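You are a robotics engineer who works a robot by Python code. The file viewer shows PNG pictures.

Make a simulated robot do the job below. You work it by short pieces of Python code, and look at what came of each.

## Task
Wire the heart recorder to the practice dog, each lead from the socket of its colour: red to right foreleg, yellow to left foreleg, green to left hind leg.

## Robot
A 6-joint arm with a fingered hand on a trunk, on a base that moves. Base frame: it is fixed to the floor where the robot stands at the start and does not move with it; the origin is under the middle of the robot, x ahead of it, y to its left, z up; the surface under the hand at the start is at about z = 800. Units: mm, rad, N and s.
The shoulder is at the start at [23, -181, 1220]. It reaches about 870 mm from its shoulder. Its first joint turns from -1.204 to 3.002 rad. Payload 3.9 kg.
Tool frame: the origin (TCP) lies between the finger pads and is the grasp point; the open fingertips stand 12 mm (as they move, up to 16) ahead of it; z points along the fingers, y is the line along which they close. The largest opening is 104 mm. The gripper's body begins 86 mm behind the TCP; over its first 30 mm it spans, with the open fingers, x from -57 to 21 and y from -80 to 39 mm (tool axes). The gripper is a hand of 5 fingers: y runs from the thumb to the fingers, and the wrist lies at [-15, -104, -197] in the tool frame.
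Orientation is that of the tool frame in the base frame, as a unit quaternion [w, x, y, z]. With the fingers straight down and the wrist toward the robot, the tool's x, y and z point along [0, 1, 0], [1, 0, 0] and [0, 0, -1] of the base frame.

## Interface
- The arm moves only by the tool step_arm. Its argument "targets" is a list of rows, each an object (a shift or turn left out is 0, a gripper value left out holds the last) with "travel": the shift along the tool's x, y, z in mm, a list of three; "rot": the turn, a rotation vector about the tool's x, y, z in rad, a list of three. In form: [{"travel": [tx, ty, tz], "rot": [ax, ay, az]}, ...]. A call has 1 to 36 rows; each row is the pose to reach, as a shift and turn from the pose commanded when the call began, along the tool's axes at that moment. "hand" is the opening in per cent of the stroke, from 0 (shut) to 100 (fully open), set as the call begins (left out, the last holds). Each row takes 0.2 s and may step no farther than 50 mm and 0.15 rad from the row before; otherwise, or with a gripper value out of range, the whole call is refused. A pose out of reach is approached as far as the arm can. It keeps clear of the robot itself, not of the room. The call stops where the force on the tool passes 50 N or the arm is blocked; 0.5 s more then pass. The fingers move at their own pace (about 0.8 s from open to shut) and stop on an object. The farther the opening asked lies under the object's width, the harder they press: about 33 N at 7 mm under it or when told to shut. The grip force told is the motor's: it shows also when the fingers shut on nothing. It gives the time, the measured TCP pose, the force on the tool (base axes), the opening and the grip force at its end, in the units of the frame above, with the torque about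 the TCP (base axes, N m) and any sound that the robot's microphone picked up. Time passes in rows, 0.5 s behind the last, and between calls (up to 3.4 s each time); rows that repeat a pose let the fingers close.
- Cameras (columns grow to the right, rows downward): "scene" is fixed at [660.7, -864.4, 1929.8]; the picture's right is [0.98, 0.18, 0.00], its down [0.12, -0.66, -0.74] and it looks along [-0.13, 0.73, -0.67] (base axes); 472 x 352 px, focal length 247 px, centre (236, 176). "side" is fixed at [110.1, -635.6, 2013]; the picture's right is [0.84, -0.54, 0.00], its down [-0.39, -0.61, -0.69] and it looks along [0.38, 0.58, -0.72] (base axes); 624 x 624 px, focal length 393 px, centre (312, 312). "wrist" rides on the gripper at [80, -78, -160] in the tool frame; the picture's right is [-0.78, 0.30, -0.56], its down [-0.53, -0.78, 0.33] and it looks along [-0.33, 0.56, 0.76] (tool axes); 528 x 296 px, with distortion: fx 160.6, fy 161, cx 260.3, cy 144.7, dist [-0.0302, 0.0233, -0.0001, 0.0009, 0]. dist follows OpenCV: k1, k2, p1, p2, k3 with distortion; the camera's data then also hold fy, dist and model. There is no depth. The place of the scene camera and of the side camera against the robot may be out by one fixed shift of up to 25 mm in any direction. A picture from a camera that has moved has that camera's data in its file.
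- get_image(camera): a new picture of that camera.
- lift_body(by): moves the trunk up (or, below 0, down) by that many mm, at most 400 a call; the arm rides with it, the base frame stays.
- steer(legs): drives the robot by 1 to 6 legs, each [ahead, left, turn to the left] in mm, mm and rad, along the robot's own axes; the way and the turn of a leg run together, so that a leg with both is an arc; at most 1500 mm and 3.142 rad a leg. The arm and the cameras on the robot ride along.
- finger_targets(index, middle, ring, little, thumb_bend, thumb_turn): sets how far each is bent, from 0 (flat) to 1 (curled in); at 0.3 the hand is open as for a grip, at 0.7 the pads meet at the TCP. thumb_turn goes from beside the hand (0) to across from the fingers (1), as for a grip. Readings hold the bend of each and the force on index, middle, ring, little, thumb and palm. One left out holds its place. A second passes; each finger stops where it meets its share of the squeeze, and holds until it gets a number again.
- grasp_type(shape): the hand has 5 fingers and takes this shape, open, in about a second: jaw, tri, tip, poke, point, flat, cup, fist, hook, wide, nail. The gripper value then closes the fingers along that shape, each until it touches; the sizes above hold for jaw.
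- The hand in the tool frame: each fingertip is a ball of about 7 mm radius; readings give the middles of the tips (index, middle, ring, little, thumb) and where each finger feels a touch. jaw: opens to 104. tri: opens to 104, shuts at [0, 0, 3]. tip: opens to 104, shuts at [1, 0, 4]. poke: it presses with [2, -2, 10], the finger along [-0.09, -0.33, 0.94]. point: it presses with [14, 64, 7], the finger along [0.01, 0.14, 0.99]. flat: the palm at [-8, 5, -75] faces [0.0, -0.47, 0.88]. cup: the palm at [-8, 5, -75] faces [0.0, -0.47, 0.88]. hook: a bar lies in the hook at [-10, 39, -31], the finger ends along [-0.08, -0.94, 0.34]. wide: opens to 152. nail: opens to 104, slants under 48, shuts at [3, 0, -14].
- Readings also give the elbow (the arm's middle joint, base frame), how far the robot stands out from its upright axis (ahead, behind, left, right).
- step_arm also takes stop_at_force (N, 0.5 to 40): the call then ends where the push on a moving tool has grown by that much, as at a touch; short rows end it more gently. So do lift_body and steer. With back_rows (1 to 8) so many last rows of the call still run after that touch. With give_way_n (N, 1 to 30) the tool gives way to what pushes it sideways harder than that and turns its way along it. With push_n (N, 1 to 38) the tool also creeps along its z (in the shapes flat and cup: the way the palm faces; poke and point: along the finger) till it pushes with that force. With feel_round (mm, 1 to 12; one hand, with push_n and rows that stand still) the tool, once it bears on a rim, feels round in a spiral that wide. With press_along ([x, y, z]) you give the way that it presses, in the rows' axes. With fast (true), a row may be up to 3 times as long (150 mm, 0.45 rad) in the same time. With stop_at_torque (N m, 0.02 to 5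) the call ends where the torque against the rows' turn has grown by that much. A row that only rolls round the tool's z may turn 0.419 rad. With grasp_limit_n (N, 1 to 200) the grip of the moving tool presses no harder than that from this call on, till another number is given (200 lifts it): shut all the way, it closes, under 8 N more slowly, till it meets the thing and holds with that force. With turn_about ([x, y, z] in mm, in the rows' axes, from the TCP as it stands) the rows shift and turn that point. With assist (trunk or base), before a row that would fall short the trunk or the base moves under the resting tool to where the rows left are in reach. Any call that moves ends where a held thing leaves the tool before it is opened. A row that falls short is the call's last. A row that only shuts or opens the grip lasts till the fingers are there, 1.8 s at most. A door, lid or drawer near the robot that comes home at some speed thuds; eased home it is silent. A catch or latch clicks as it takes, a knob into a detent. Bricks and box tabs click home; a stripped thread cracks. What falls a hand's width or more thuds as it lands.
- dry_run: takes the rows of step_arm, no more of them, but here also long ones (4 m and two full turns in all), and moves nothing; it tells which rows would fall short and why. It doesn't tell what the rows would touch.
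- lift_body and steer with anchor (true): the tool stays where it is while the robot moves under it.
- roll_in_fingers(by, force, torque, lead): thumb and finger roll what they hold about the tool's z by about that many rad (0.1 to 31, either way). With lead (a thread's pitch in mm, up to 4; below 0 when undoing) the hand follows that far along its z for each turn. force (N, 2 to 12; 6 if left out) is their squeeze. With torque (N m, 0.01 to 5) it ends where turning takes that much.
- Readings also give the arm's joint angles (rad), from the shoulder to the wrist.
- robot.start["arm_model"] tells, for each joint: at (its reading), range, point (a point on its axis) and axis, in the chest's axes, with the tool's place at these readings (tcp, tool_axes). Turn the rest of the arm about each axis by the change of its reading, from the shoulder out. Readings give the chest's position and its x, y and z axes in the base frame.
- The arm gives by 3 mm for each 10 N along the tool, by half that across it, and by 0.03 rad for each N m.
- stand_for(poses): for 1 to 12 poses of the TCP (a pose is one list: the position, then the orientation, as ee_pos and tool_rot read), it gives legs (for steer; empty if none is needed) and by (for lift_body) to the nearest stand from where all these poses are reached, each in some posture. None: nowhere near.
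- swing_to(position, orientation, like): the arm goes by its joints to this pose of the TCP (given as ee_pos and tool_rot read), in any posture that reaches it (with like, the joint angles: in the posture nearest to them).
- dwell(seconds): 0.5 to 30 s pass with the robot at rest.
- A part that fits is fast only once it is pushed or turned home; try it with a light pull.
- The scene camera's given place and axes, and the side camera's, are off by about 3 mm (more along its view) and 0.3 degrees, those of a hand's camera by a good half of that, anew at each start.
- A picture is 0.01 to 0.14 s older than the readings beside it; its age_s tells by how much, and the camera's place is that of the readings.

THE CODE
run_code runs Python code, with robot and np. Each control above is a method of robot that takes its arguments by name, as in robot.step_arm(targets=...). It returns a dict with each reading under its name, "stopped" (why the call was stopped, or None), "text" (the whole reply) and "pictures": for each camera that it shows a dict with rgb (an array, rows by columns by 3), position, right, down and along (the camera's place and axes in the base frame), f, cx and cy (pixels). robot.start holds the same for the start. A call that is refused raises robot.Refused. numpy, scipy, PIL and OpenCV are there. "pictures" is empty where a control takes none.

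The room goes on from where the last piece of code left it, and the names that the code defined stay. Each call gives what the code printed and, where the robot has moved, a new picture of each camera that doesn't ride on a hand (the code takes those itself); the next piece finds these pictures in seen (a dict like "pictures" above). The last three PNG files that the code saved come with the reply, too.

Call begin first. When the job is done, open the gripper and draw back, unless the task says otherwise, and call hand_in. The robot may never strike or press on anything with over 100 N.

Request:
begin()

```text
The code runs in /workdir/runs/start0.
t: 0.0
ee_pos: [374.4, -279.6, 1065.4]
tool_rot: [-0.001, 0.707, 0.707, 0.0]
force: [0.3, 0.7, 0.3]
wrist_torque: [0.0, -0.02, 0.0]
opening: 103.4
grasp_force: 0.1
shape: jaw
bend: [0.3, 0.3, 0.3, 0.3, 0.3, 0.97]
finger forces: [0.1, 0.0, 0.0, 0.0, 0.0, 0.0]
fingertips: [[5.9, 58.4, 2.7], [-10.9, 58.7, 3.4], [-27.5, 58.2, 0.2], [-43.0, 57.4, -18.9], [-0.3, -58.5, 2.1]]
joint angles: [0.414, 1.347, 0.0, 2.258, -1.92, 1.494, -2.473]
elbow: [77.7, -502.9, 1164.9]
trunk travel left (down, up): [-325.0, 132.0]
robot x, y, heading: [0.9, 2.0, -0.001]
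stands out: [450.0, 284.0, 284.0, 584.0]
chest position: [-18.1, -4.5, 1220.8]
chest axes: [[0.9989, 0.0002, -0.0478], [0.0, 1.0, 0.0036], [0.0478, -0.0036, 0.9989]]
at 0 s; pictures: scene, side
```

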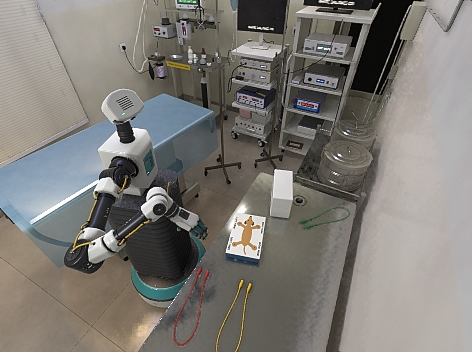

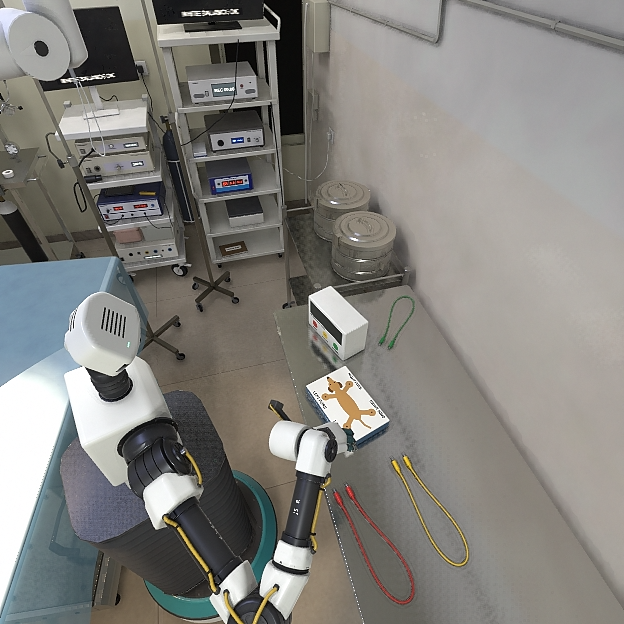

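```python
import numpy as np, cv2, os
from PIL import Image
print(robot.start.keys())
print(robot.start['arm_model'])
P={}
for c in ['scene','side','wrist']:
    r=robot.get_image(camera=c)
    p=r['pictures'][c]; P[c]=p
    print(c,{k:v for k,v in p.items() if k!='rgb'})
def save(name,rgb,box=None,s=1):
    im=Image.fromarray(np.asarray(rgb).astype(np.uint8))
    if box: im=im.crop(box)
    im=im.resize((int(im.width*s),int(im.height*s)),Image.LANCZOS)
    im.save(name)
save('a.png',P['side']['rgb'],(270,260,500,624),4)
save('b.png',P['scene']['rgb'],(150,150,370,352),5)
save('c.png',P['wrist']['rgb'],None,2.5)
```

```text
dict_keys(['stopped', 'text', 't', 'ee_pos', 'tool_rot', 'force', 'wrist_torque', 'opening', 'grasp_force', 'shape', 'bend', 'finger forces', 'fingertips', 'joint angles', 'elbow', 'trunk travel left (down, up)', 'robot x, y, heading', 'stands out', 'chest position', 'chest axes', 'pictures', 'arm_model'])
{'at': [0.41399, 1.34705, 0.0, 2.25811, -1.92039, 1.49383, -2.47348], 'range': [[-1.15192, 2.96706], [-0.40143, 2.56563], [0.0, 0.0], [0.03491, 2.51327], [-2.86234, 2.86234], [-2.00713, 2.00713], [-3.00197, 3.00197]], 'point': [[39.4, -107.2, 1.4], [39.4, -176.9, 1.7], [48.3, -273.8, -18.1], [96.3, -499.8, -52.3], [178.8, -462.2, -6.8], [283.6, -286.0, 58.6], [318.7, -286.3, 16.3]], 'axis': [[-0.0002, -1.0, 0.0036], [-0.9154, -0.0013, -0.4026], [0.0, 0.0, 0.0], [-0.3926, -0.2186, 0.8933], [0.6509, 0.6202, 0.4378], [-0.476, 0.7827, -0.4011], [0.6397, -0.0049, -0.7686]], 'slides': [False, False, False, False, False, False, False], 'tcp': [397.4, -272.2, -133.4], 'tool_axes': [[0.0003, 1.0, -0.0061], [0.9988, 0.0, 0.0483], [0.0483, -0.0061, -0.9988]]}
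scene {'position': array([ 660.7, -864.4, 1929.8]), 'right': array([0.9845, 0.1755, 0.    ]), 'down': array([ 0.1184, -0.6641, -0.7382]), 'along': array([-0.1296,  0.7268, -0.6746]), 'f': 247.2, 'cx': 236.0, 'cy': 176.0, 'age_s': 0.116}
side {'position': array([ 110.1, -635.6, 2013. ]), 'right': array([ 0.8403, -0.5421,  0.    ]), 'down': array([-0.391 , -0.606 , -0.6928]), 'along': array([ 0.3756,  0.5821, -0.7211]), 'f': 392.6, 'cx': 312.0, 'cy': 312.0, 'age_s': 0.093}
wrist {'position': array([ 296.1, -201.1, 1224.5]), 'right': array([ 0.2954, -0.7764,  0.5567]), 'down': array([-0.7759, -0.5349, -0.3344]), 'along': array([ 0.5574, -0.3332, -0.7605]), 'f': 160.6, 'cx': 260.3, 'cy': 144.7, 'fy': 161.0, 'dist': array([-0.0302,  0.0233, -0.0001,  0.0009,  0.    ]), 'model': 'radial', 'age_s': 0.021}
at 0 s; pictures: a.png, b.png, c.png
```

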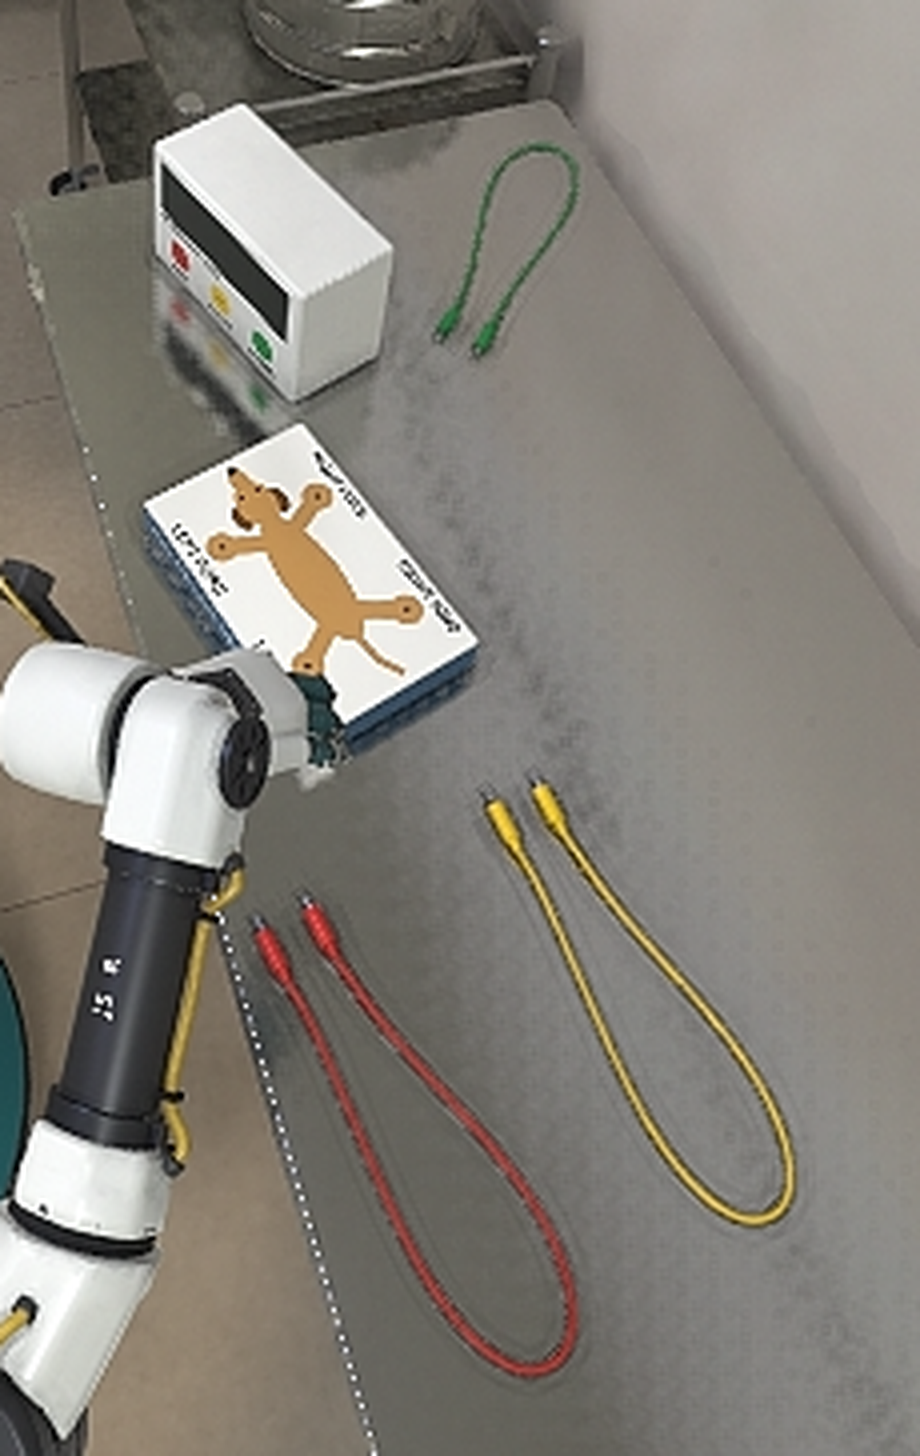

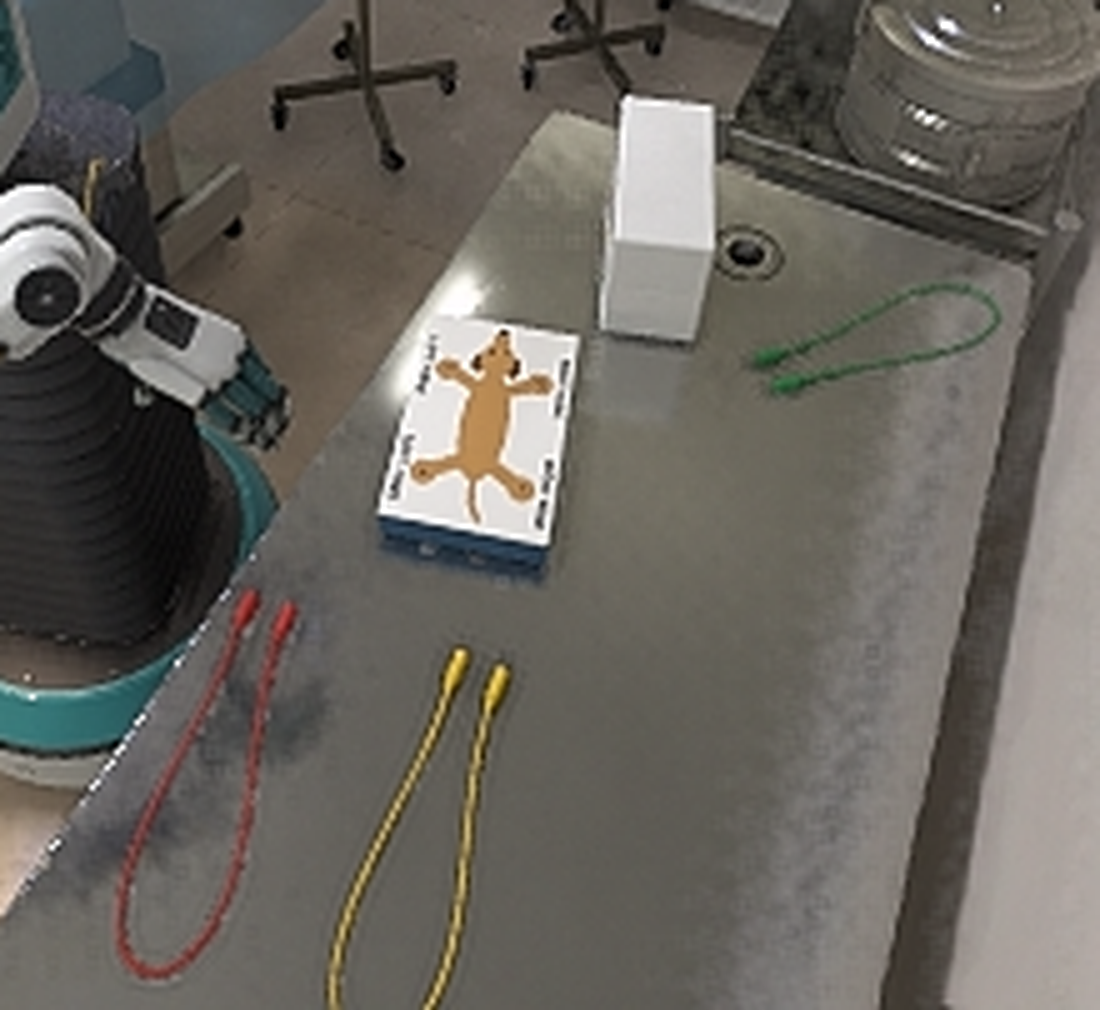

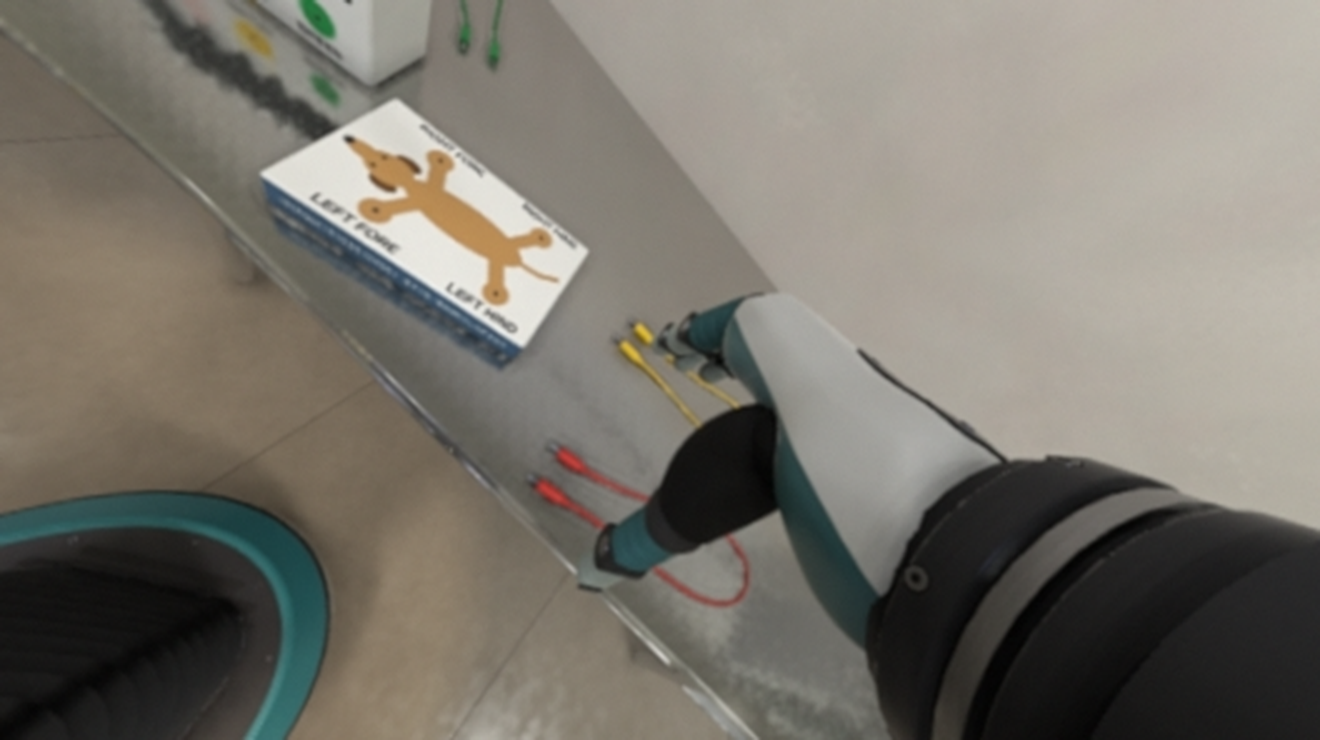

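```python
from scipy.spatial.transform import Rotation as Rot
np.set_printoptions(precision=3,suppress=True,linewidth=160)
def ray(p,u,v):
    if 'dist' in p:
        K=np.array([[p['f'],0,p['cx']],[0,p['fy'],p['cy']],[0,0,1]])
        x,y=cv2.undistortPointsIter(np.array([[[u,v]]],float),K,np.array(p['dist'],float),None,None,(3,100,1e-9))[0,0]
    else:
        x=(u-p['cx'])/p['f']; y=(v-p['cy'])/p['f']
    d=x*np.array(p['right'])+y*np.array(p['down'])+np.array(p['along'])
    return np.array(p['position'],float),d/np.linalg.norm(d)
def onz(p,u,v,z):
    o,d=ray(p,u,v); return o+d*(z-o[2])/d[2]
def proj(p,X):
    X=np.atleast_2d(np.array(X,float))-p['position']
    c=np.stack([X@p['right'],X@p['down'],X@p['along']],1)
    x=c[:,0]/c[:,2]; y=c[:,1]/c[:,2]
    if 'dist' in p:
        k1,k2,p1,p2,k3=p['dist']; r2=x*x+y*y; f=1+k1*r2+k2*r2*r2+k3*r2**3
        x,y=x*f+2*p1*x*y+p2*(r2+2*x*x), y*f+p1*(r2+2*y*y)+2*p2*x*y
        return np.stack([p['cx']+p['f']*x,p['cy']+p['fy']*y],1)
    return np.stack([p['cx']+p['f']*x,p['cy']+p['f']*y],1)
def tri(rays):
    A=np.zeros((3,3));b=np.zeros(3)
    for o,d in rays:
        M=np.eye(3)-np.outer(d,d);A+=M;b+=M@o
    X=np.linalg.solve(A,b)
    return X,[round(float(np.linalg.norm(np.cross(X-o,d))),2) for o,d in rays]
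sd=lambda u,v:ray(P['side'],270+u/4,260+v/4)
sc=lambda u,v:ray(P['scene'],150+u/5,150+v/5)
wr=lambda u,v:ray(P['wrist'],u/2.5,v/2.5)
pts={'RF':[(317,495),(543,384),(440,161)],'LF':[(221,546),(447,369),(375,210)],'RH':[(408,609),(523,489),(541,238)],'LH':[(308,665),(423,472),(496,293)],
'redA':[(270,950),(246,605),(550,492)],'redB':[(320,925),(285,618),(570,460)],'yelA':[(502,820),(456,668),(630,351)],'yelB':[(548,805),(497,682),(644,333)],
'grA':[(448,326),(768,357),(465,35)],'grB':[(486,338),(788,384),(495,50)],'boardc1':[(303,423),(580,336),(396,98)],'boardc2':[(479,641),(551,547),(590,250)],'boardc3':[(144,502),(430,318),(260,175)],
'reccorner':[(297,402),(600,333),(372,86)]}
for k,(a,b,c) in pts.items():
    print(k,tri([sd(*a),sc(*b)]),tri([sd(*a),sc(*b),wr(*c)]))
print(tri([sd(299,291),sc(615,240)]),tri([sd(392,245),sc(714,253)]),tri([sd(154,146),sc(624,96)]),tri([sd(241,103),sc(714,103)]))
print(tri([sd(262,346),wr(317,15)]))
```

```text
RF (array([641.893, -55.184, 833.213]), [3.92, 3.92]) (array([642.744, -52.026, 832.474]), [1.92, 6.21, 4.68])
LF (array([538.18 , -56.886, 839.742]), [5.44, 5.44]) (array([539.238, -51.747, 837.135]), [3.03, 8.43, 6.12])
RH (array([ 636.207, -188.928,  838.973]), [3.84, 3.84]) (array([ 638.329, -183.661,  833.673]), [2.35, 6.45, 4.98])
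LH (array([ 535.41 , -186.26 ,  839.596]), [5.29, 5.29]) (array([ 537.42 , -180.66 ,  834.058]), [3.03, 8.28, 5.62])
redA (array([ 391.191, -338.635,  805.781]), [3.24, 3.24]) (array([ 392.022, -334.825,  797.801]), [2.7, 5.04, 2.63])
redB (array([ 431.648, -345.307,  808.374]), [3.64, 3.64]) (array([ 432.522, -340.77 ,  798.529]), [3.55, 5.45, 2.6])
yelA (array([ 597.867, -359.254,  802.922]), [5.63, 5.63]) (array([ 600.107, -356.067,  798.406]), [3.71, 7.84, 4.17])
yelB (array([ 635.944, -368.412,  805.338]), [3.63, 3.63]) (array([ 638.583, -364.705,  799.838]), [1.77, 6.18, 4.55])
grA (array([888.198,  53.206, 796.103]), [3.43, 3.43]) (array([887.762,  55.296, 800.217]), [0.94, 7.48, 8.1])
grB (array([909.598,  20.224, 795.919]), [4.09, 4.09]) (array([909.13 ,  21.7  , 800.088]), [0.78, 7.66, 7.11])
boardc1 (array([675.238,  11.928, 838.605]), [3.64, 3.64]) (array([676.228,  17.553, 835.385]), [2.73, 6.2, 5.71])
boardc2 (array([ 670.412, -240.911,  830.413]), [4.38, 4.38]) (array([ 671.751, -239.179,  831.724]), [1.94, 6.9, 5.08])
boardc3 (array([507.412,  17.626, 832.632]), [7.98, 7.98]) (array([507.848,  21.366, 833.117]), [4.92, 11.23, 6.75])
reccorner (array([698.868,  49.868, 805.9  ]), [6.53, 6.53]) (array([699.976,  56.785, 802.329]), [4.5, 9.8, 7.34])
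(array([701.063,  64.338, 949.634]), [7.73, 7.73]) (array([806.073,  64.225, 948.835]), [7.26, 7.26]) (array([694.244, 294.592, 952.17 ]), [3.15, 3.15]) (array([801.663, 301.362, 950.995]), [2.67, 2.67])
(array([696.371, 111.099, 841.553]), [2.74, 2.74])
at 0 s; pictures: none, as the robot has not moved
```

```python
AM=robot.start['arm_model']
def Rq(q): return Rot.from_quat([q[1],q[2],q[3],q[0]]).as_matrix()
def qR(R):
    x,y,z,w=Rot.from_matrix(R).as_quat(); return [float(w),float(x),float(y),float(z)]
S=robot.start
def fk(q,chest=None,links=False):
    if chest is None: chest=(np.array(S['chest position']),np.array(S['chest axes']).T)
    R=np.eye(3);t=np.zeros(3);L=[]
    for i in range(7):
        a=np.array(AM['axis'][i]);p=np.array(AM['point'][i])
        L.append(chest[1]@(R@p+t)+chest[0])
        if np.linalg.norm(a)<.5: continue
        Ri=Rot.from_rotvec(a/np.linalg.norm(a)*(q[i]-AM['at'][i])).as_matrix()
        t=R@(p-Ri@p)+t; R=R@Ri
    pos=chest[1]@(R@np.array(AM['tcp'])+t)+chest[0]; RR=chest[1]@R@np.array(AM['tool_axes']).T
    return (pos,RR,np.array(L)) if links else (pos,RR)
print(fk(S['joint angles'],links=True))
for uv in [(20,210),(130,610),(215,915),(372,1450),(553,100),(920,650)]:
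    print(uv,onz(P['side'],270+uv[0]/4,260+uv[1]/4,800))
for uv in [(553,113),(0,915),(1030,265),(880,1005)]:
    print(uv,onz(P['scene'],150+uv[0]/5,150+uv[1]/5,800))
for name,path in {'red':[(258,922),(290,985),(340,1090),(390,1210),(440,1310),(490,1362),(530,1373),(565,1350),(573,1300),(545,1215),(480,1130),(400,1045),(335,955),(305,900)],
 'yel':[(487,793),(520,855),(570,960),(620,1075),(680,1175),(730,1215),(765,1220),(790,1185),(775,1110),(710,1010),(630,920),(562,832),(533,780)],
 'gr':[(438,340),(460,305),(478,240),(490,185),(515,153),(545,147),(572,163),(570,205),(535,260),(497,315),(476,355)]}.items():
    X=np.array([onz(P['side'],270+u/4,260+v/4,805) for u,v in path]);print(name,np.linalg.norm(np.diff(X,axis=0),axis=1).sum());print(X[:,:2].round().tolist())
```

```text
(array([ 372.427, -276.09 , 1067.56 ]), array([[ 0.   ,  1.   ,  0.   ],
       [ 1.   , -0.   , -0.002],
       [-0.002,  0.   , -1.   ]]), array([[  21.324, -111.697, 1219.929],
       [  21.338, -181.398, 1219.978],
       [  29.284, -278.224, 1199.421],
       [  75.6  , -504.089, 1162.141],
       [ 160.188, -466.647, 1203.784],
       [ 268.001, -290.674, 1264.771],
       [ 301.024, -290.803, 1220.826]]))
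(20, 210) [607.256 426.923 800.   ]
(130, 610) [454.615 -41.431 800.   ]
(215, 915) [ 373.976 -291.484  800.   ]
(372, 1450) [ 277.874 -604.625  800.   ]
(553, 100) [1206.103  248.544  800.   ]
(920, 650) [ 994.514 -434.406  800.   ]
(553, 113) [604.152 416.651 800.   ]
(0, 915) [ 268.528 -623.345  800.   ]
(1030, 265) [1201.111  241.809  800.   ]
(880, 1005) [ 955.753 -561.885  800.   ]
red 678.138648835562
[[397.0, -314.0], [391.0, -363.0], [380.0, -437.0], [364.0, -512.0], [357.0, -573.0], [366.0, -610.0], [383.0, -628.0], [410.0, -631.0], [432.0, -615.0], [449.0, -570.0], [445.0, -509.0], [433.0, -437.0], [431.0, -364.0], [436.0, -320.0]]
yel 678.457939193268
[[604.0, -332.0], [594.0, -382.0], [573.0, -460.0], [550.0, -535.0], [540.0, -602.0], [551.0, -636.0], [569.0, -651.0], [598.0, -646.0], [624.0, -609.0], [634.0, -539.0], [630.0, -463.0], [633.0, -387.0], [642.0, -344.0]]
gr 670.3315772881333
[[865.0, 43.0], [913.0, 66.0], [987.0, 125.0], [1051.0, 180.0], [1107.0, 203.0], [1141.0, 192.0], [1149.0, 157.0], [1103.0, 110.0], [1018.0, 71.0], [936.0, 36.0], [884.0, 8.0]]
at 0 s; pictures: none, as the robot has not moved
```

```python
from scipy.optimize import least_squares
last=dict(S)
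def upd(r,show=True):
    global last
    if 'ee_pos' in r: last=r
    if show: print('stop:',r.get('stopped'),'| pos',r.get('ee_pos'),'F',r.get('force'),'T',r.get('wrist_torque'),'open',r.get('opening'),'grip',r.get('grasp_force'),'ff',r.get('finger forces'), [ (k,r[k]) for k in r if 'sound' in k or 'heard' in k])
    return r
def pose(): return np.array(last['ee_pos'],float),Rq(last['tool_rot'])
def chest(): return np.array(last['chest position'],float),np.array(last['chest axes'],float).T
def rows_to(way,dl=30,da=0.1,start=None):
    p0,R0=start or pose(); rows=[]; pa,Ra=p0,R0
    for p1,R1 in way:
        p1=np.array(p1,float); R1=Ra if R1 is None else R1
        rv=Rot.from_matrix(Ra.T@R1).as_rotvec()
        n=int(max(1,np.ceil(np.linalg.norm(p1-pa)/dl),np.ceil(np.linalg.norm(rv)/da)))
        for i in range(1,n+1):
            p=pa+(p1-pa)*i/n; R=Ra@Rot.from_rotvec(rv*i/n).as_matrix()
            rows.append({'travel':(R0.T@(p-p0)).tolist(),'rot':Rot.from_matrix(R0.T@R).as_rotvec().tolist()})
        pa,Ra=p1,R1
    return rows
def go(p,R=None,dl=30,da=0.1,show=True,hold=1,**kw):
    R=pose()[1] if R is None else R
    for _ in range(6):
        rows=rows_to([(p,R)],dl,da)
        if len(rows)+hold<=36:
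            return upd(robot.step_arm(targets=rows+[rows[-1]]*hold,**kw),show)
        r=upd(robot.step_arm(targets=rows[:34],**kw),show)
        if r['stopped']: return r
def dry(way,**k):
    r=robot.dry_run(targets=rows_to(way,dl=k.get('dl',60),da=k.get('da',0.25)));print(r['text']);return r
RNG=np.array(AM['range']); J=[0,1,3,4,5,6]
def ik(p,R,q0=None,ch=None):
    q0=np.array(last['joint angles'] if q0 is None else q0,float); ch=ch or chest()
    def f(x):
        q=np.zeros(7);q[J]=x; a,B=fk(q,ch)
        return np.r_[(a-p)/200,Rot.from_matrix(R.T@B).as_rotvec()]
    s=least_squares(f,np.clip(q0[J],RNG[J,0]+1e-3,RNG[J,1]-1e-3),bounds=(RNG[J,0],RNG[J,1]),max_nfev=60)
    q=np.zeros(7);q[J]=s.x
    return q,float(np.linalg.norm(s.fun))
PICS=[]
def snap(name='w.png',s=2.5,box=None):
    r=robot.get_image(camera='wrist');p=r['pictures']['wrist'];p['tcp']=pose();PICS.append(p)
    if name: save(name,p['rgb'],box,s)
    print('pic',len(PICS)-1)
    return p
def Rz(a): return Rot.from_rotvec([0,0,a]).as_matrix()
Rdown=np.array([[0,1,0],[1,0,0],[0,0,-1.]]).T
dry([([520,-400,930],Rdown)])
print(ik(np.array([520,-400,930]),Rdown))
```

```text
would fall short: row 4 (row 4: joint 6 at its end (1 is at the shoulder); short by 45.0 mm and 0.0 rad; another posture of the arm reaches the last pose; with assist the robot looks for a place from which the rows are in reach)
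fingertips at the last pose, as now bent (base frame): [[579.0, -392.0, 929.0], [580.0, -409.0, 928.0], [580.0, -426.0, 932.0], [578.0, -441.0, 951.0], [462.0, -398.0, 930.0]]
(array([ 0.347,  0.955,  0.   ,  1.633, -2.269,  1.223, -3.002]), 0.10979855480464866)
at 0 s; pictures: scene, side
```

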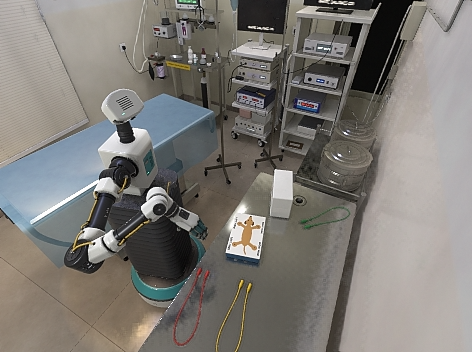

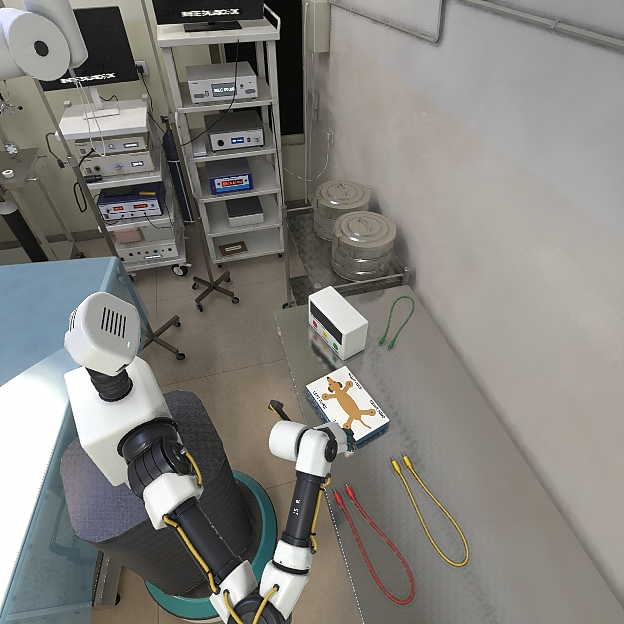

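```python
def allik(p,R,ch=None,n=14,seed=0):
    rg=np.random.default_rng(seed);out=[]
    for i in range(n):
        q0=np.array([0.4,1.0,0,1.6,0,0,0])+np.array([.6,.7,0,.4,2.6,1.8,2.8])*rg.uniform(-1,1,7)
        q,e=ik(np.array(p,float),R,q0,ch)
        if e<1e-3 and not any(np.abs(q-o).max()<.05 for o in out): out.append(q)
    return out
def grip_R(yaw,tilt):
    # tool x heading = yaw (rad), z down; tilt>0: fingers lean toward +x tool heading
    x=np.array([np.cos(yaw),np.sin(yaw),0]);z=np.array([0,0,-1.]);y=np.cross(z,x)
    return np.stack([x,y,z],1)@Rot.from_rotvec([0,tilt,0]).as_matrix()
d=np.radians
for nm,p,R in [('look',[520,-400,930],Rdown),('red',[432,-341,805],grip_R(d(85),0)),('red30',[432,-341,805],grip_R(d(85),d(30))),('yel',[600,-356,805],grip_R(d(80),0)),('yelM',[600,-356,805],grip_R(d(-100),d(-45))),('redM',[432,-341,805],grip_R(d(-95),d(-45)))]:
    print(nm)
    for q in allik(p,R): print('  ',q,fk(q,chest(),True)[2][3].round())
for sh in ['tip','nail','tri']:
    r=upd(robot.grasp_type(shape=sh));print(sh,r['bend'],r['fingertips'])
    for h in [30,14]:
        r=upd(robot.step_arm(targets=[{}]*4,hand=h));print(sh,h,r['bend'],r['fingertips'])
    snap(sh+'.png',5,(200,80,400,250))
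print(r['text'])
```

```text
look
   [ 0.391  0.658  0.     1.83   0.627 -1.477  0.158] [ 138. -384.  984.]
red
   [-0.047  0.485  0.     2.02   0.319 -1.255  0.302] [  24. -336.  926.]
   [-0.034  0.897  0.     1.81  -2.438  1.02  -2.819] [  34. -440. 1012.]
   [-1.113  2.2    0.     1.884 -0.321 -0.517  2.572] [ 212. -449. 1270.]
red30
   [-0.172  0.879  0.     1.889  1.111 -0.786  0.4  ] [   5. -436. 1007.]
   [-0.12   0.922  0.     1.473 -1.572  0.731  2.983] [  18. -445. 1018.]
yel
   [ 0.542  0.254  0.     1.315  0.159 -1.175  0.115] [ 200. -265.  952.]
yelM
redM
stop: None | pos [374.3, -279.8, 1065.6] F [-0.6, 0.4, 0.3] T [0.01, 0.01, 0.02] open 103.4 grip 0.1 ff [0.1, 0.0, 0.0, 0.1, 0.0, 0.0] []
tip [0.31, 0.9, 0.92, 0.92, 0.3, 0.97] [[-0.3, 58.0, 3.5], [-8.3, -3.9, -42.1], [-24.8, -8.0, -49.9], [-35.8, -9.0, -55.7], [-0.3, -58.5, 2.1]]
stop: None | pos [373.8, -277.9, 1066.1] F [-0.2, -0.8, -0.6] T [0.02, 0.0, 0.02] open 30.0 grip 0.0 ff [0.0, 0.0, 0.1, 0.1, 0.0, 0.0] []
tip 30 [0.57, 0.93, 0.95, 0.96, 0.58, 1.0] [[-0.5, 21.8, 4.5], [-8.9, -4.4, -47.3], [-25.1, -6.4, -54.7], [-37.1, -7.4, -61.6], [0.0, -24.0, 2.7]]
stop: None | pos [373.6, -278.1, 1066.0] F [1.3, -0.6, 0.6] T [-0.05, 0.05, -0.06] open 13.3 grip 0.1 ff [0.1, 0.0, 0.0, 0.1, 0.0, 0.0] []
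tip 14 [0.65, 0.93, 0.95, 0.96, 0.66, 1.0] [[-0.1, 14.2, 3.9], [-8.9, -4.4, -47.3], [-24.9, -6.9, -56.3], [-34.9, -8.5, -62.6], [-0.2, -14.8, 2.8]]
pic 0
stop: None | pos [373.6, -278.1, 1066.0] F [-0.2, 0.1, 0.1] T [0.01, 0.0, -0.06] open 101.6 grip 0.1 ff [0.0, 0.1, 0.1, 0.1, 0.0, 0.0] []
nail [0.31, 0.93, 0.95, 0.96, 0.33, 0.97] [[-0.7, 57.4, 3.1], [-8.9, -4.4, -47.3], [-24.9, -6.9, -56.3], [-34.9, -8.5, -62.6], [0.3, -57.8, 2.0]]
stop: None | pos [373.6, -278.1, 1066.0] F [0.5, -0.3, 0.5] T [0.0, 0.0, -0.04] open 30.6 grip 0.1 ff [0.0, 0.1, 0.1, 0.0, 0.0, 0.0] []
nail 30 [0.7, 0.93, 0.95, 0.96, 0.5, 1.0] [[2.1, 23.2, -14.3], [-8.9, -4.4, -47.3], [-24.5, -6.4, -55.3], [-36.7, -7.7, -62.3], [2.0, -22.5, -14.7]]
stop: None | pos [373.6, -278.1, 1066.0] F [0.3, -0.1, 0.3] T [0.01, -0.01, -0.01] open 14.7 grip 0.0 ff [0.0, 0.0, 0.1, 0.1, 0.0, 0.0] []
nail 14 [0.73, 0.93, 0.95, 0.96, 0.5, 1.0] [[3.0, 14.4, -15.4], [-8.9, -4.4, -47.3], [-24.5, -6.4, -55.3], [-36.2, -8.1, -60.7], [2.8, -15.1, -14.8]]
pic 1
stop: None | pos [373.6, -278.1, 1066.0] F [0.2, -0.4, -0.3] T [0.0, 0.01, 0.03] open 95.4 grip 0.0 ff [0.0, 0.1, 0.0, 0.0, 0.1, 0.0] []
tri [0.31, 0.35, 0.95, 0.96, 0.33, 0.97] [[6.9, 58.6, 2.6], [-7.9, 51.7, 3.6], [-24.5, -6.4, -55.3], [-37.4, -8.7, -62.2], [1.0, -57.9, 2.1]]
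stop: None | pos [373.6, -278.1, 1066.0] F [-0.3, -0.2, 0.3] T [0.0, 0.02, 0.03] open 32.8 grip 0.0 ff [0.1, 0.0, 0.0, 0.1, 0.0, 0.0] []
tri 30 [0.59, 0.58, 0.95, 0.96, 0.57, 1.0] [[9.2, 21.7, 4.3], [-9.9, 23.1, 3.5], [-24.5, -6.4, -55.3], [-36.1, -8.0, -61.6], [0.2, -22.3, 3.0]]
stop: None | pos [373.6, -278.1, 1066.0] F [-0.2, 0.0, 0.6] T [-0.02, 0.04, -0.02] open 13.7 grip 0.0 ff [0.0, 0.0, 0.0, 0.1, 0.1, 0.0] []
tri 14 [0.65, 0.65, 0.95, 0.96, 0.65, 1.0] [[9.2, 13.8, 4.5], [-9.5, 14.3, 4.5], [-25.0, -6.5, -56.1], [-37.2, -8.0, -62.8], [0.1, -15.9, 3.4]]
pic 2
t: 15.2
ee_pos: [373.6, -278.1, 1066.0]
tool_rot: [-0.001, 0.707, 0.707, 0.0]
force: [-0.2, 0.0, 0.6]
mean force: [-0.2, -0.13, 0.15]
wrist_torque: [-0.02, 0.04, -0.02]
opening: 13.7
grasp_force: 0.0
shape: tri
bend: [0.65, 0.65, 0.95, 0.96, 0.65, 1.0]
finger forces: [0.0, 0.0, 0.0, 0.1, 0.1, 0.0]
fingertips: [[9.2, 13.8, 4.5], [-9.5, 14.3, 4.5], [-25.0, -6.5, -56.1], [-37.2, -8.0, -62.8], [0.1, -15.9, 3.4]]
joint angles: [0.438, 1.309, 0.0, 2.258, -1.934, 1.536, -2.482]
elbow: [79.6, -502.9, 1152.6]
joints allow a turn about the tool's z of: [0.349, -0.175]
trunk travel left (down, up): [-325.0, 132.0]
robot x, y, heading: [0.9, 2.0, -0.001]
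stands out: [429.0, 284.0, 284.0, 582.0]
chest position: [-18.1, -4.5, 1220.8]
chest axes: [[0.9989, 0.0002, -0.0478], [0.0, 1.0, 0.0036], [0.0478, -0.0036, 0.9988]]
at 15 s; pictures: scene, side, tip.png, nail.png, tri.png
```

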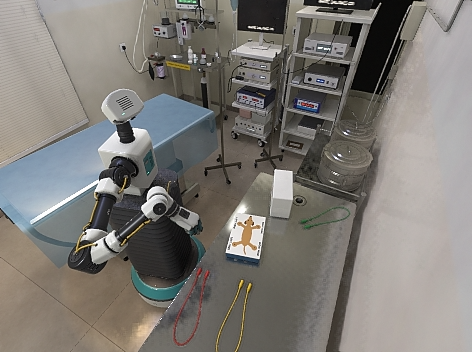

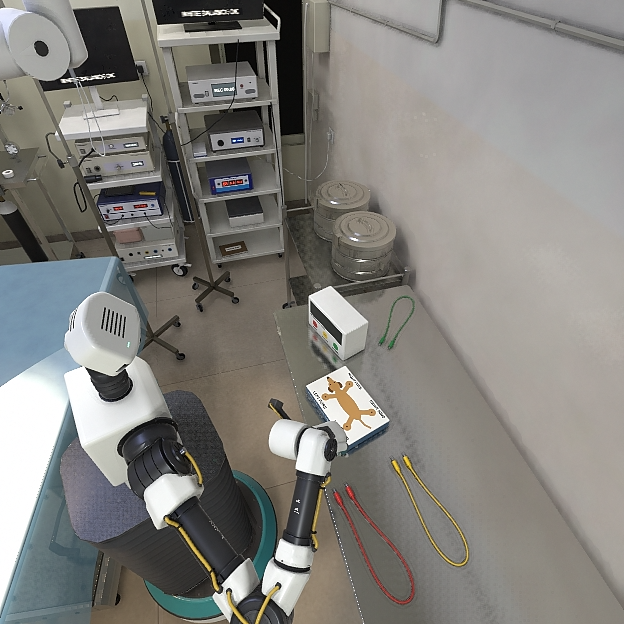

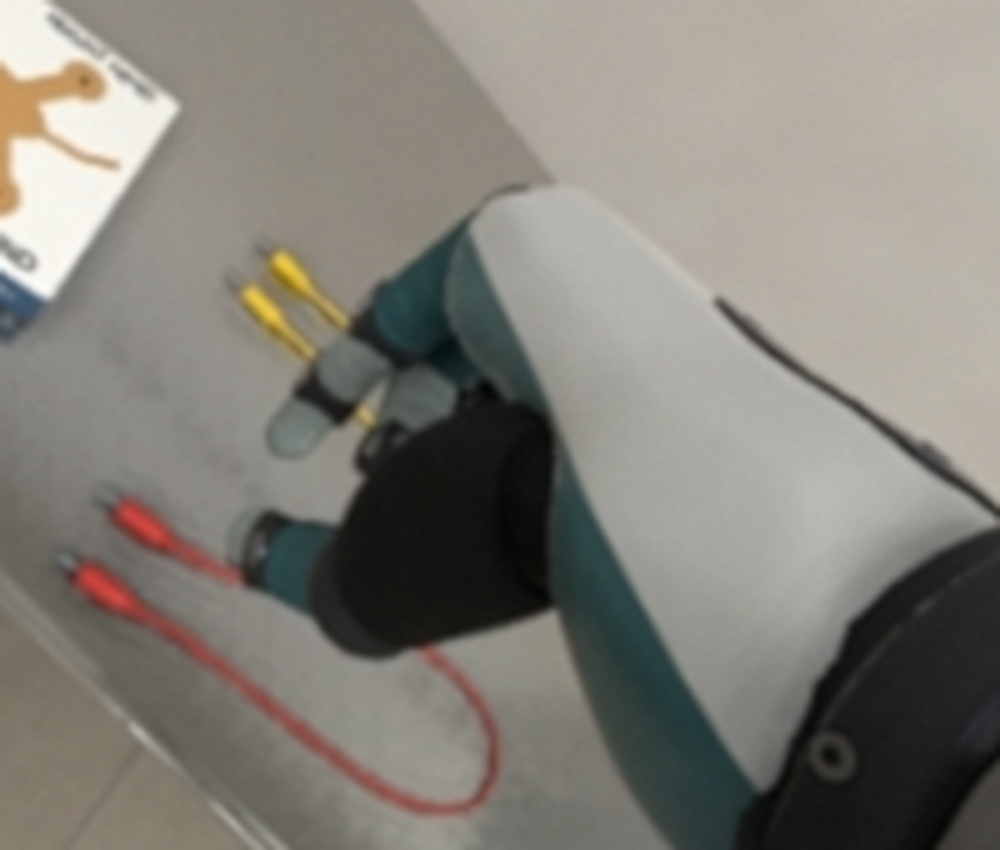

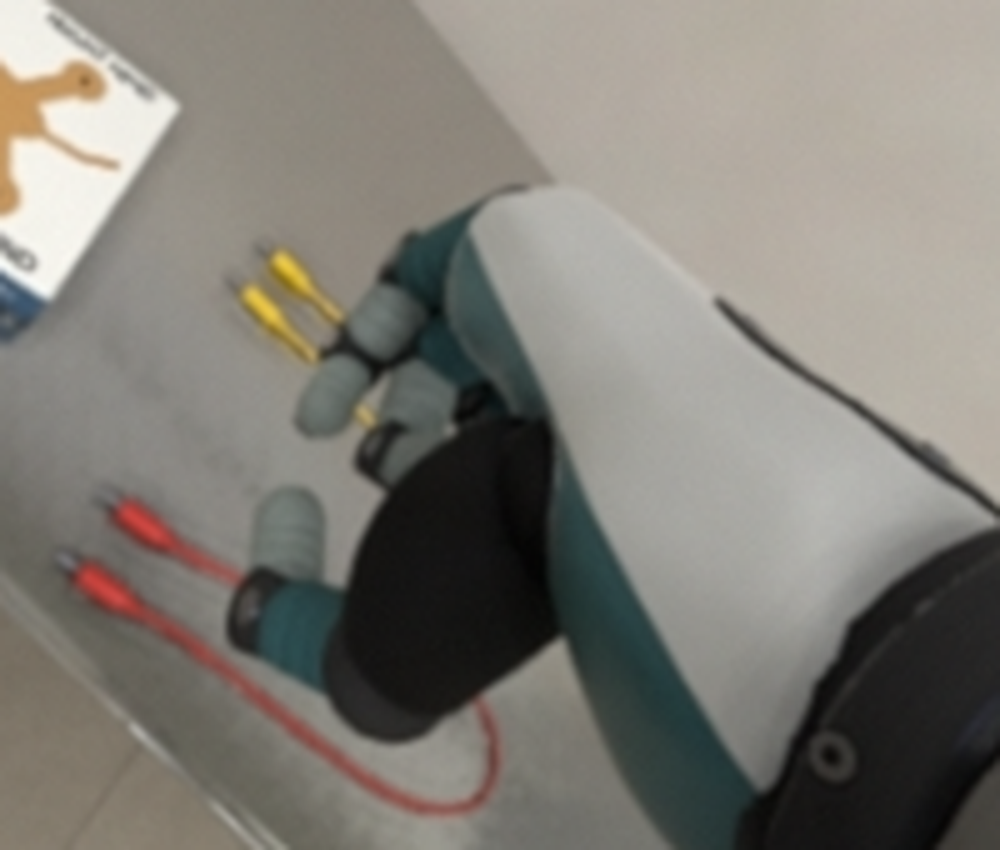

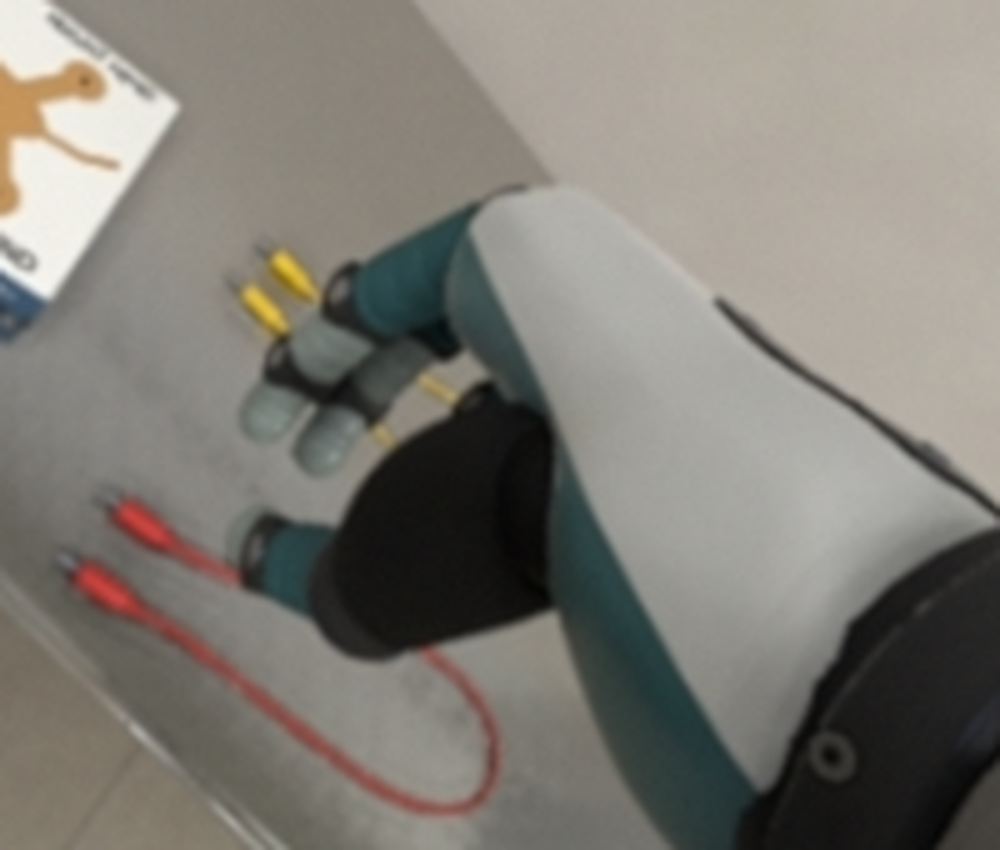

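```python
upd(robot.grasp_type(shape='tip'))
upd(robot.step_arm(targets=[{}]*3,hand=30))
p=np.array([480,-330,1050.])
sol=allik(p,Rdown);print(sol)
q=[s for s in sol if s[5]<0 and abs(s[6])<1.5][0]
r=upd(robot.swing_to(position=p.tolist(),orientation=qR(Rdown),like=q.tolist()));print(r['text'])
snap()
```

```text
stop: None | pos [373.6, -278.1, 1066.1] F [0.8, 0.5, -0.6] T [0.0, -0.02, -0.02] open 97.7 grip 0.0 ff [0.0, 0.0, 0.0, 0.0, 0.0, 0.0] []
stop: None | pos [373.6, -278.1, 1066.0] F [0.7, 0.8, -0.3] T [0.0, 0.02, -0.01] open 28.4 grip 0.1 ff [0.0, 0.0, 0.1, 0.0, 0.0, 0.0] []
[array([-0.303,  2.163,  0.   ,  2.208,  1.056, -0.545,  1.261]), array([ 0.601,  0.945,  0.   ,  1.85 , -2.199,  1.643, -2.916]), array([-0.346,  2.274,  0.   ,  1.815, -1.295,  0.414, -2.664]), array([ 0.575,  0.589,  0.   ,  2.153,  0.631, -1.934,  0.333])]
stop: None | pos [480.8, -329.5, 1049.9] F [-0.3, -0.4, -0.9] T [-0.02, 0.02, 0.02] open 29.2 grip 0.0 ff [0.1, 0.0, 0.1, 0.0, 0.0, 0.0] []
t: 24.5
ee_pos: [480.8, -329.5, 1049.9]
tool_rot: [-0.002, 0.707, 0.707, 0.0]
force: [-0.3, -0.4, -0.9]
wrist_torque: [-0.02, 0.02, 0.02]
opening: 29.2
grasp_force: 0.0
shape: tip
bend: [0.57, 0.93, 0.95, 0.96, 0.59, 1.0]
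finger forces: [0.1, 0.0, 0.1, 0.0, 0.0, 0.0]
fingertips: [[-0.4, 22.2, 4.0], [-9.2, -3.9, -47.0], [-25.0, -6.5, -56.1], [-36.2, -7.4, -61.4], [-0.3, -24.5, 2.9]]
joint angles: [-0.291, 2.175, 0.0, 2.218, 1.065, -0.548, 1.267]
elbow: [112.6, -454.3, 1386.5]
trunk travel left (down, up): [-325.0, 132.0]
robot x, y, heading: [0.9, 2.0, -0.001]
stands out: [528.0, 284.0, 284.0, 539.0]
chest position: [-16.5, -4.2, 1219.9]
chest axes: [[0.9988, 0.0002, -0.0488], [0.0, 1.0, 0.0035], [0.0488, -0.0035, 0.9988]]
pic 3
at 25 s; pictures: scene, side, w.png
```

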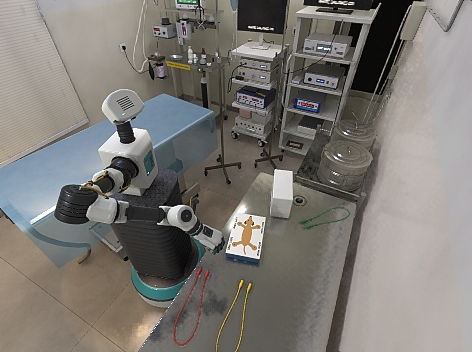

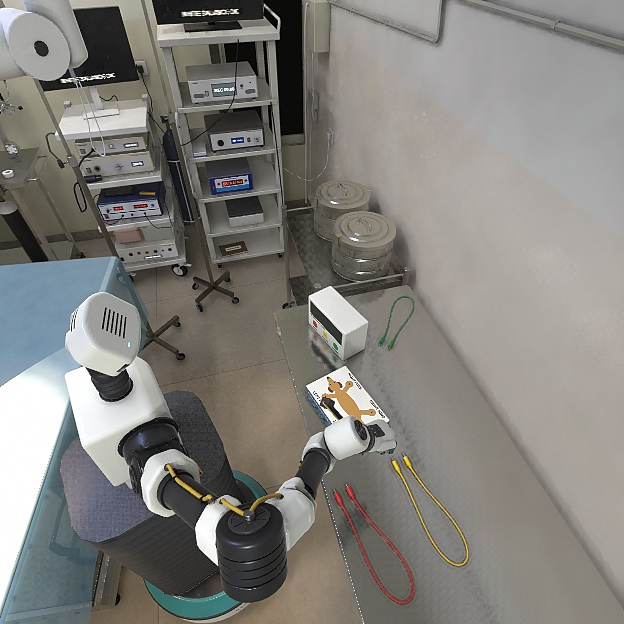

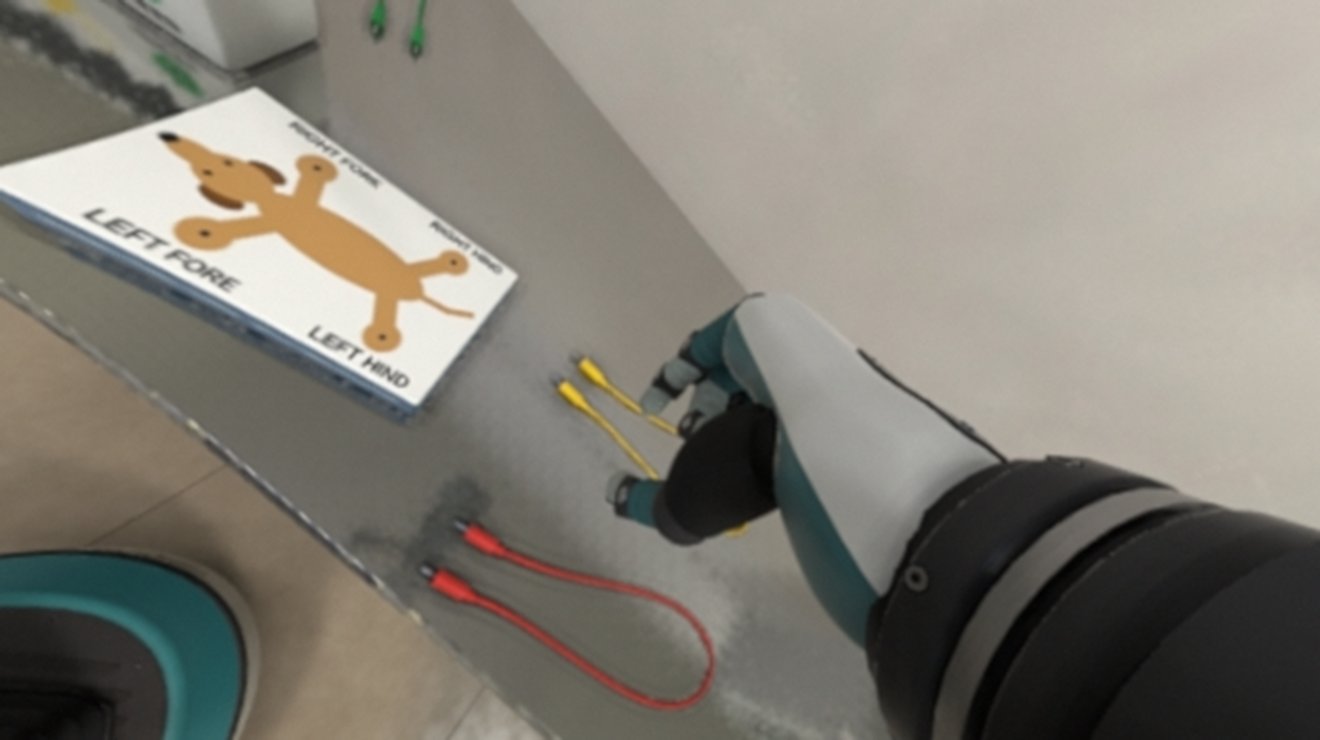

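```python
dry([([470,-390,870],Rdown)])
for p in [[470,-390,870],[450,-390,850]]:
    print(ik(np.array(p,float),Rdown))
```

```text
every row is in reach
fingertips at the last pose, as now bent (base frame): [[493.0, -391.0, 866.0], [466.0, -400.0, 917.0], [463.0, -416.0, 926.0], [462.0, -427.0, 932.0], [446.0, -391.0, 867.0]]
(array([-0.861,  2.022,  0.   ,  1.851,  0.052, -0.274,  1.972]), 3.1854738919658727e-13)
(array([-0.9  ,  1.971,  0.   ,  1.858, -0.073, -0.297,  2.041]), 5.665266389243456e-11)
at 25 s; pictures: scene, side
```

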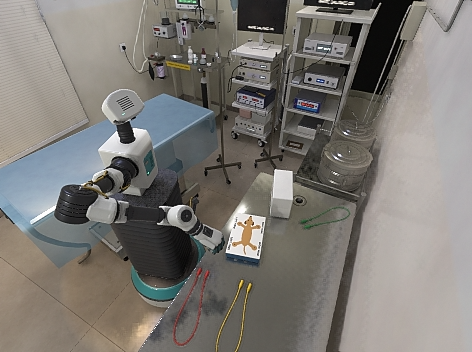

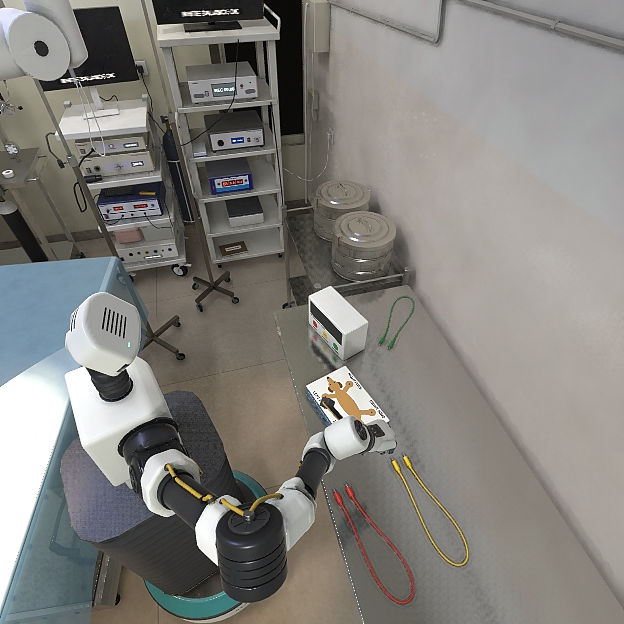

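```python
go([480,-380,900],Rdown);snap('a.png',3);print(last['joint angles'])
go([470,-390,850],Rdown);snap('b.png',3);print(last['joint angles'])
save('c.png',PICS[-1]['rgb'],(130,110,270,230),8)
```

```text
stop: None | pos [480.9, -379.6, 901.3] F [-0.2, 0.3, -0.1] T [-0.01, -0.01, 0.02] open 29.2 grip 0.0 ff [0.0, 0.1, 0.0, 0.0, 0.0, 0.0] []
pic 4
[-0.752, 2.037, 0.0, 1.955, 0.328, -0.353, 1.728]
stop: None | pos [469.1, -392.1, 850.1] F [0.6, 0.3, 1.1] T [0.0, 0.01, -0.01] open 29.2 grip 0.1 ff [0.0, 0.1, 0.0, 0.0, 0.0, 0.1] []
pic 5
[-0.925, 2.061, 0.0, 1.794, -0.171, -0.257, 2.225]
at 28 s; pictures: scene, side, a.png, b.png, c.png
```

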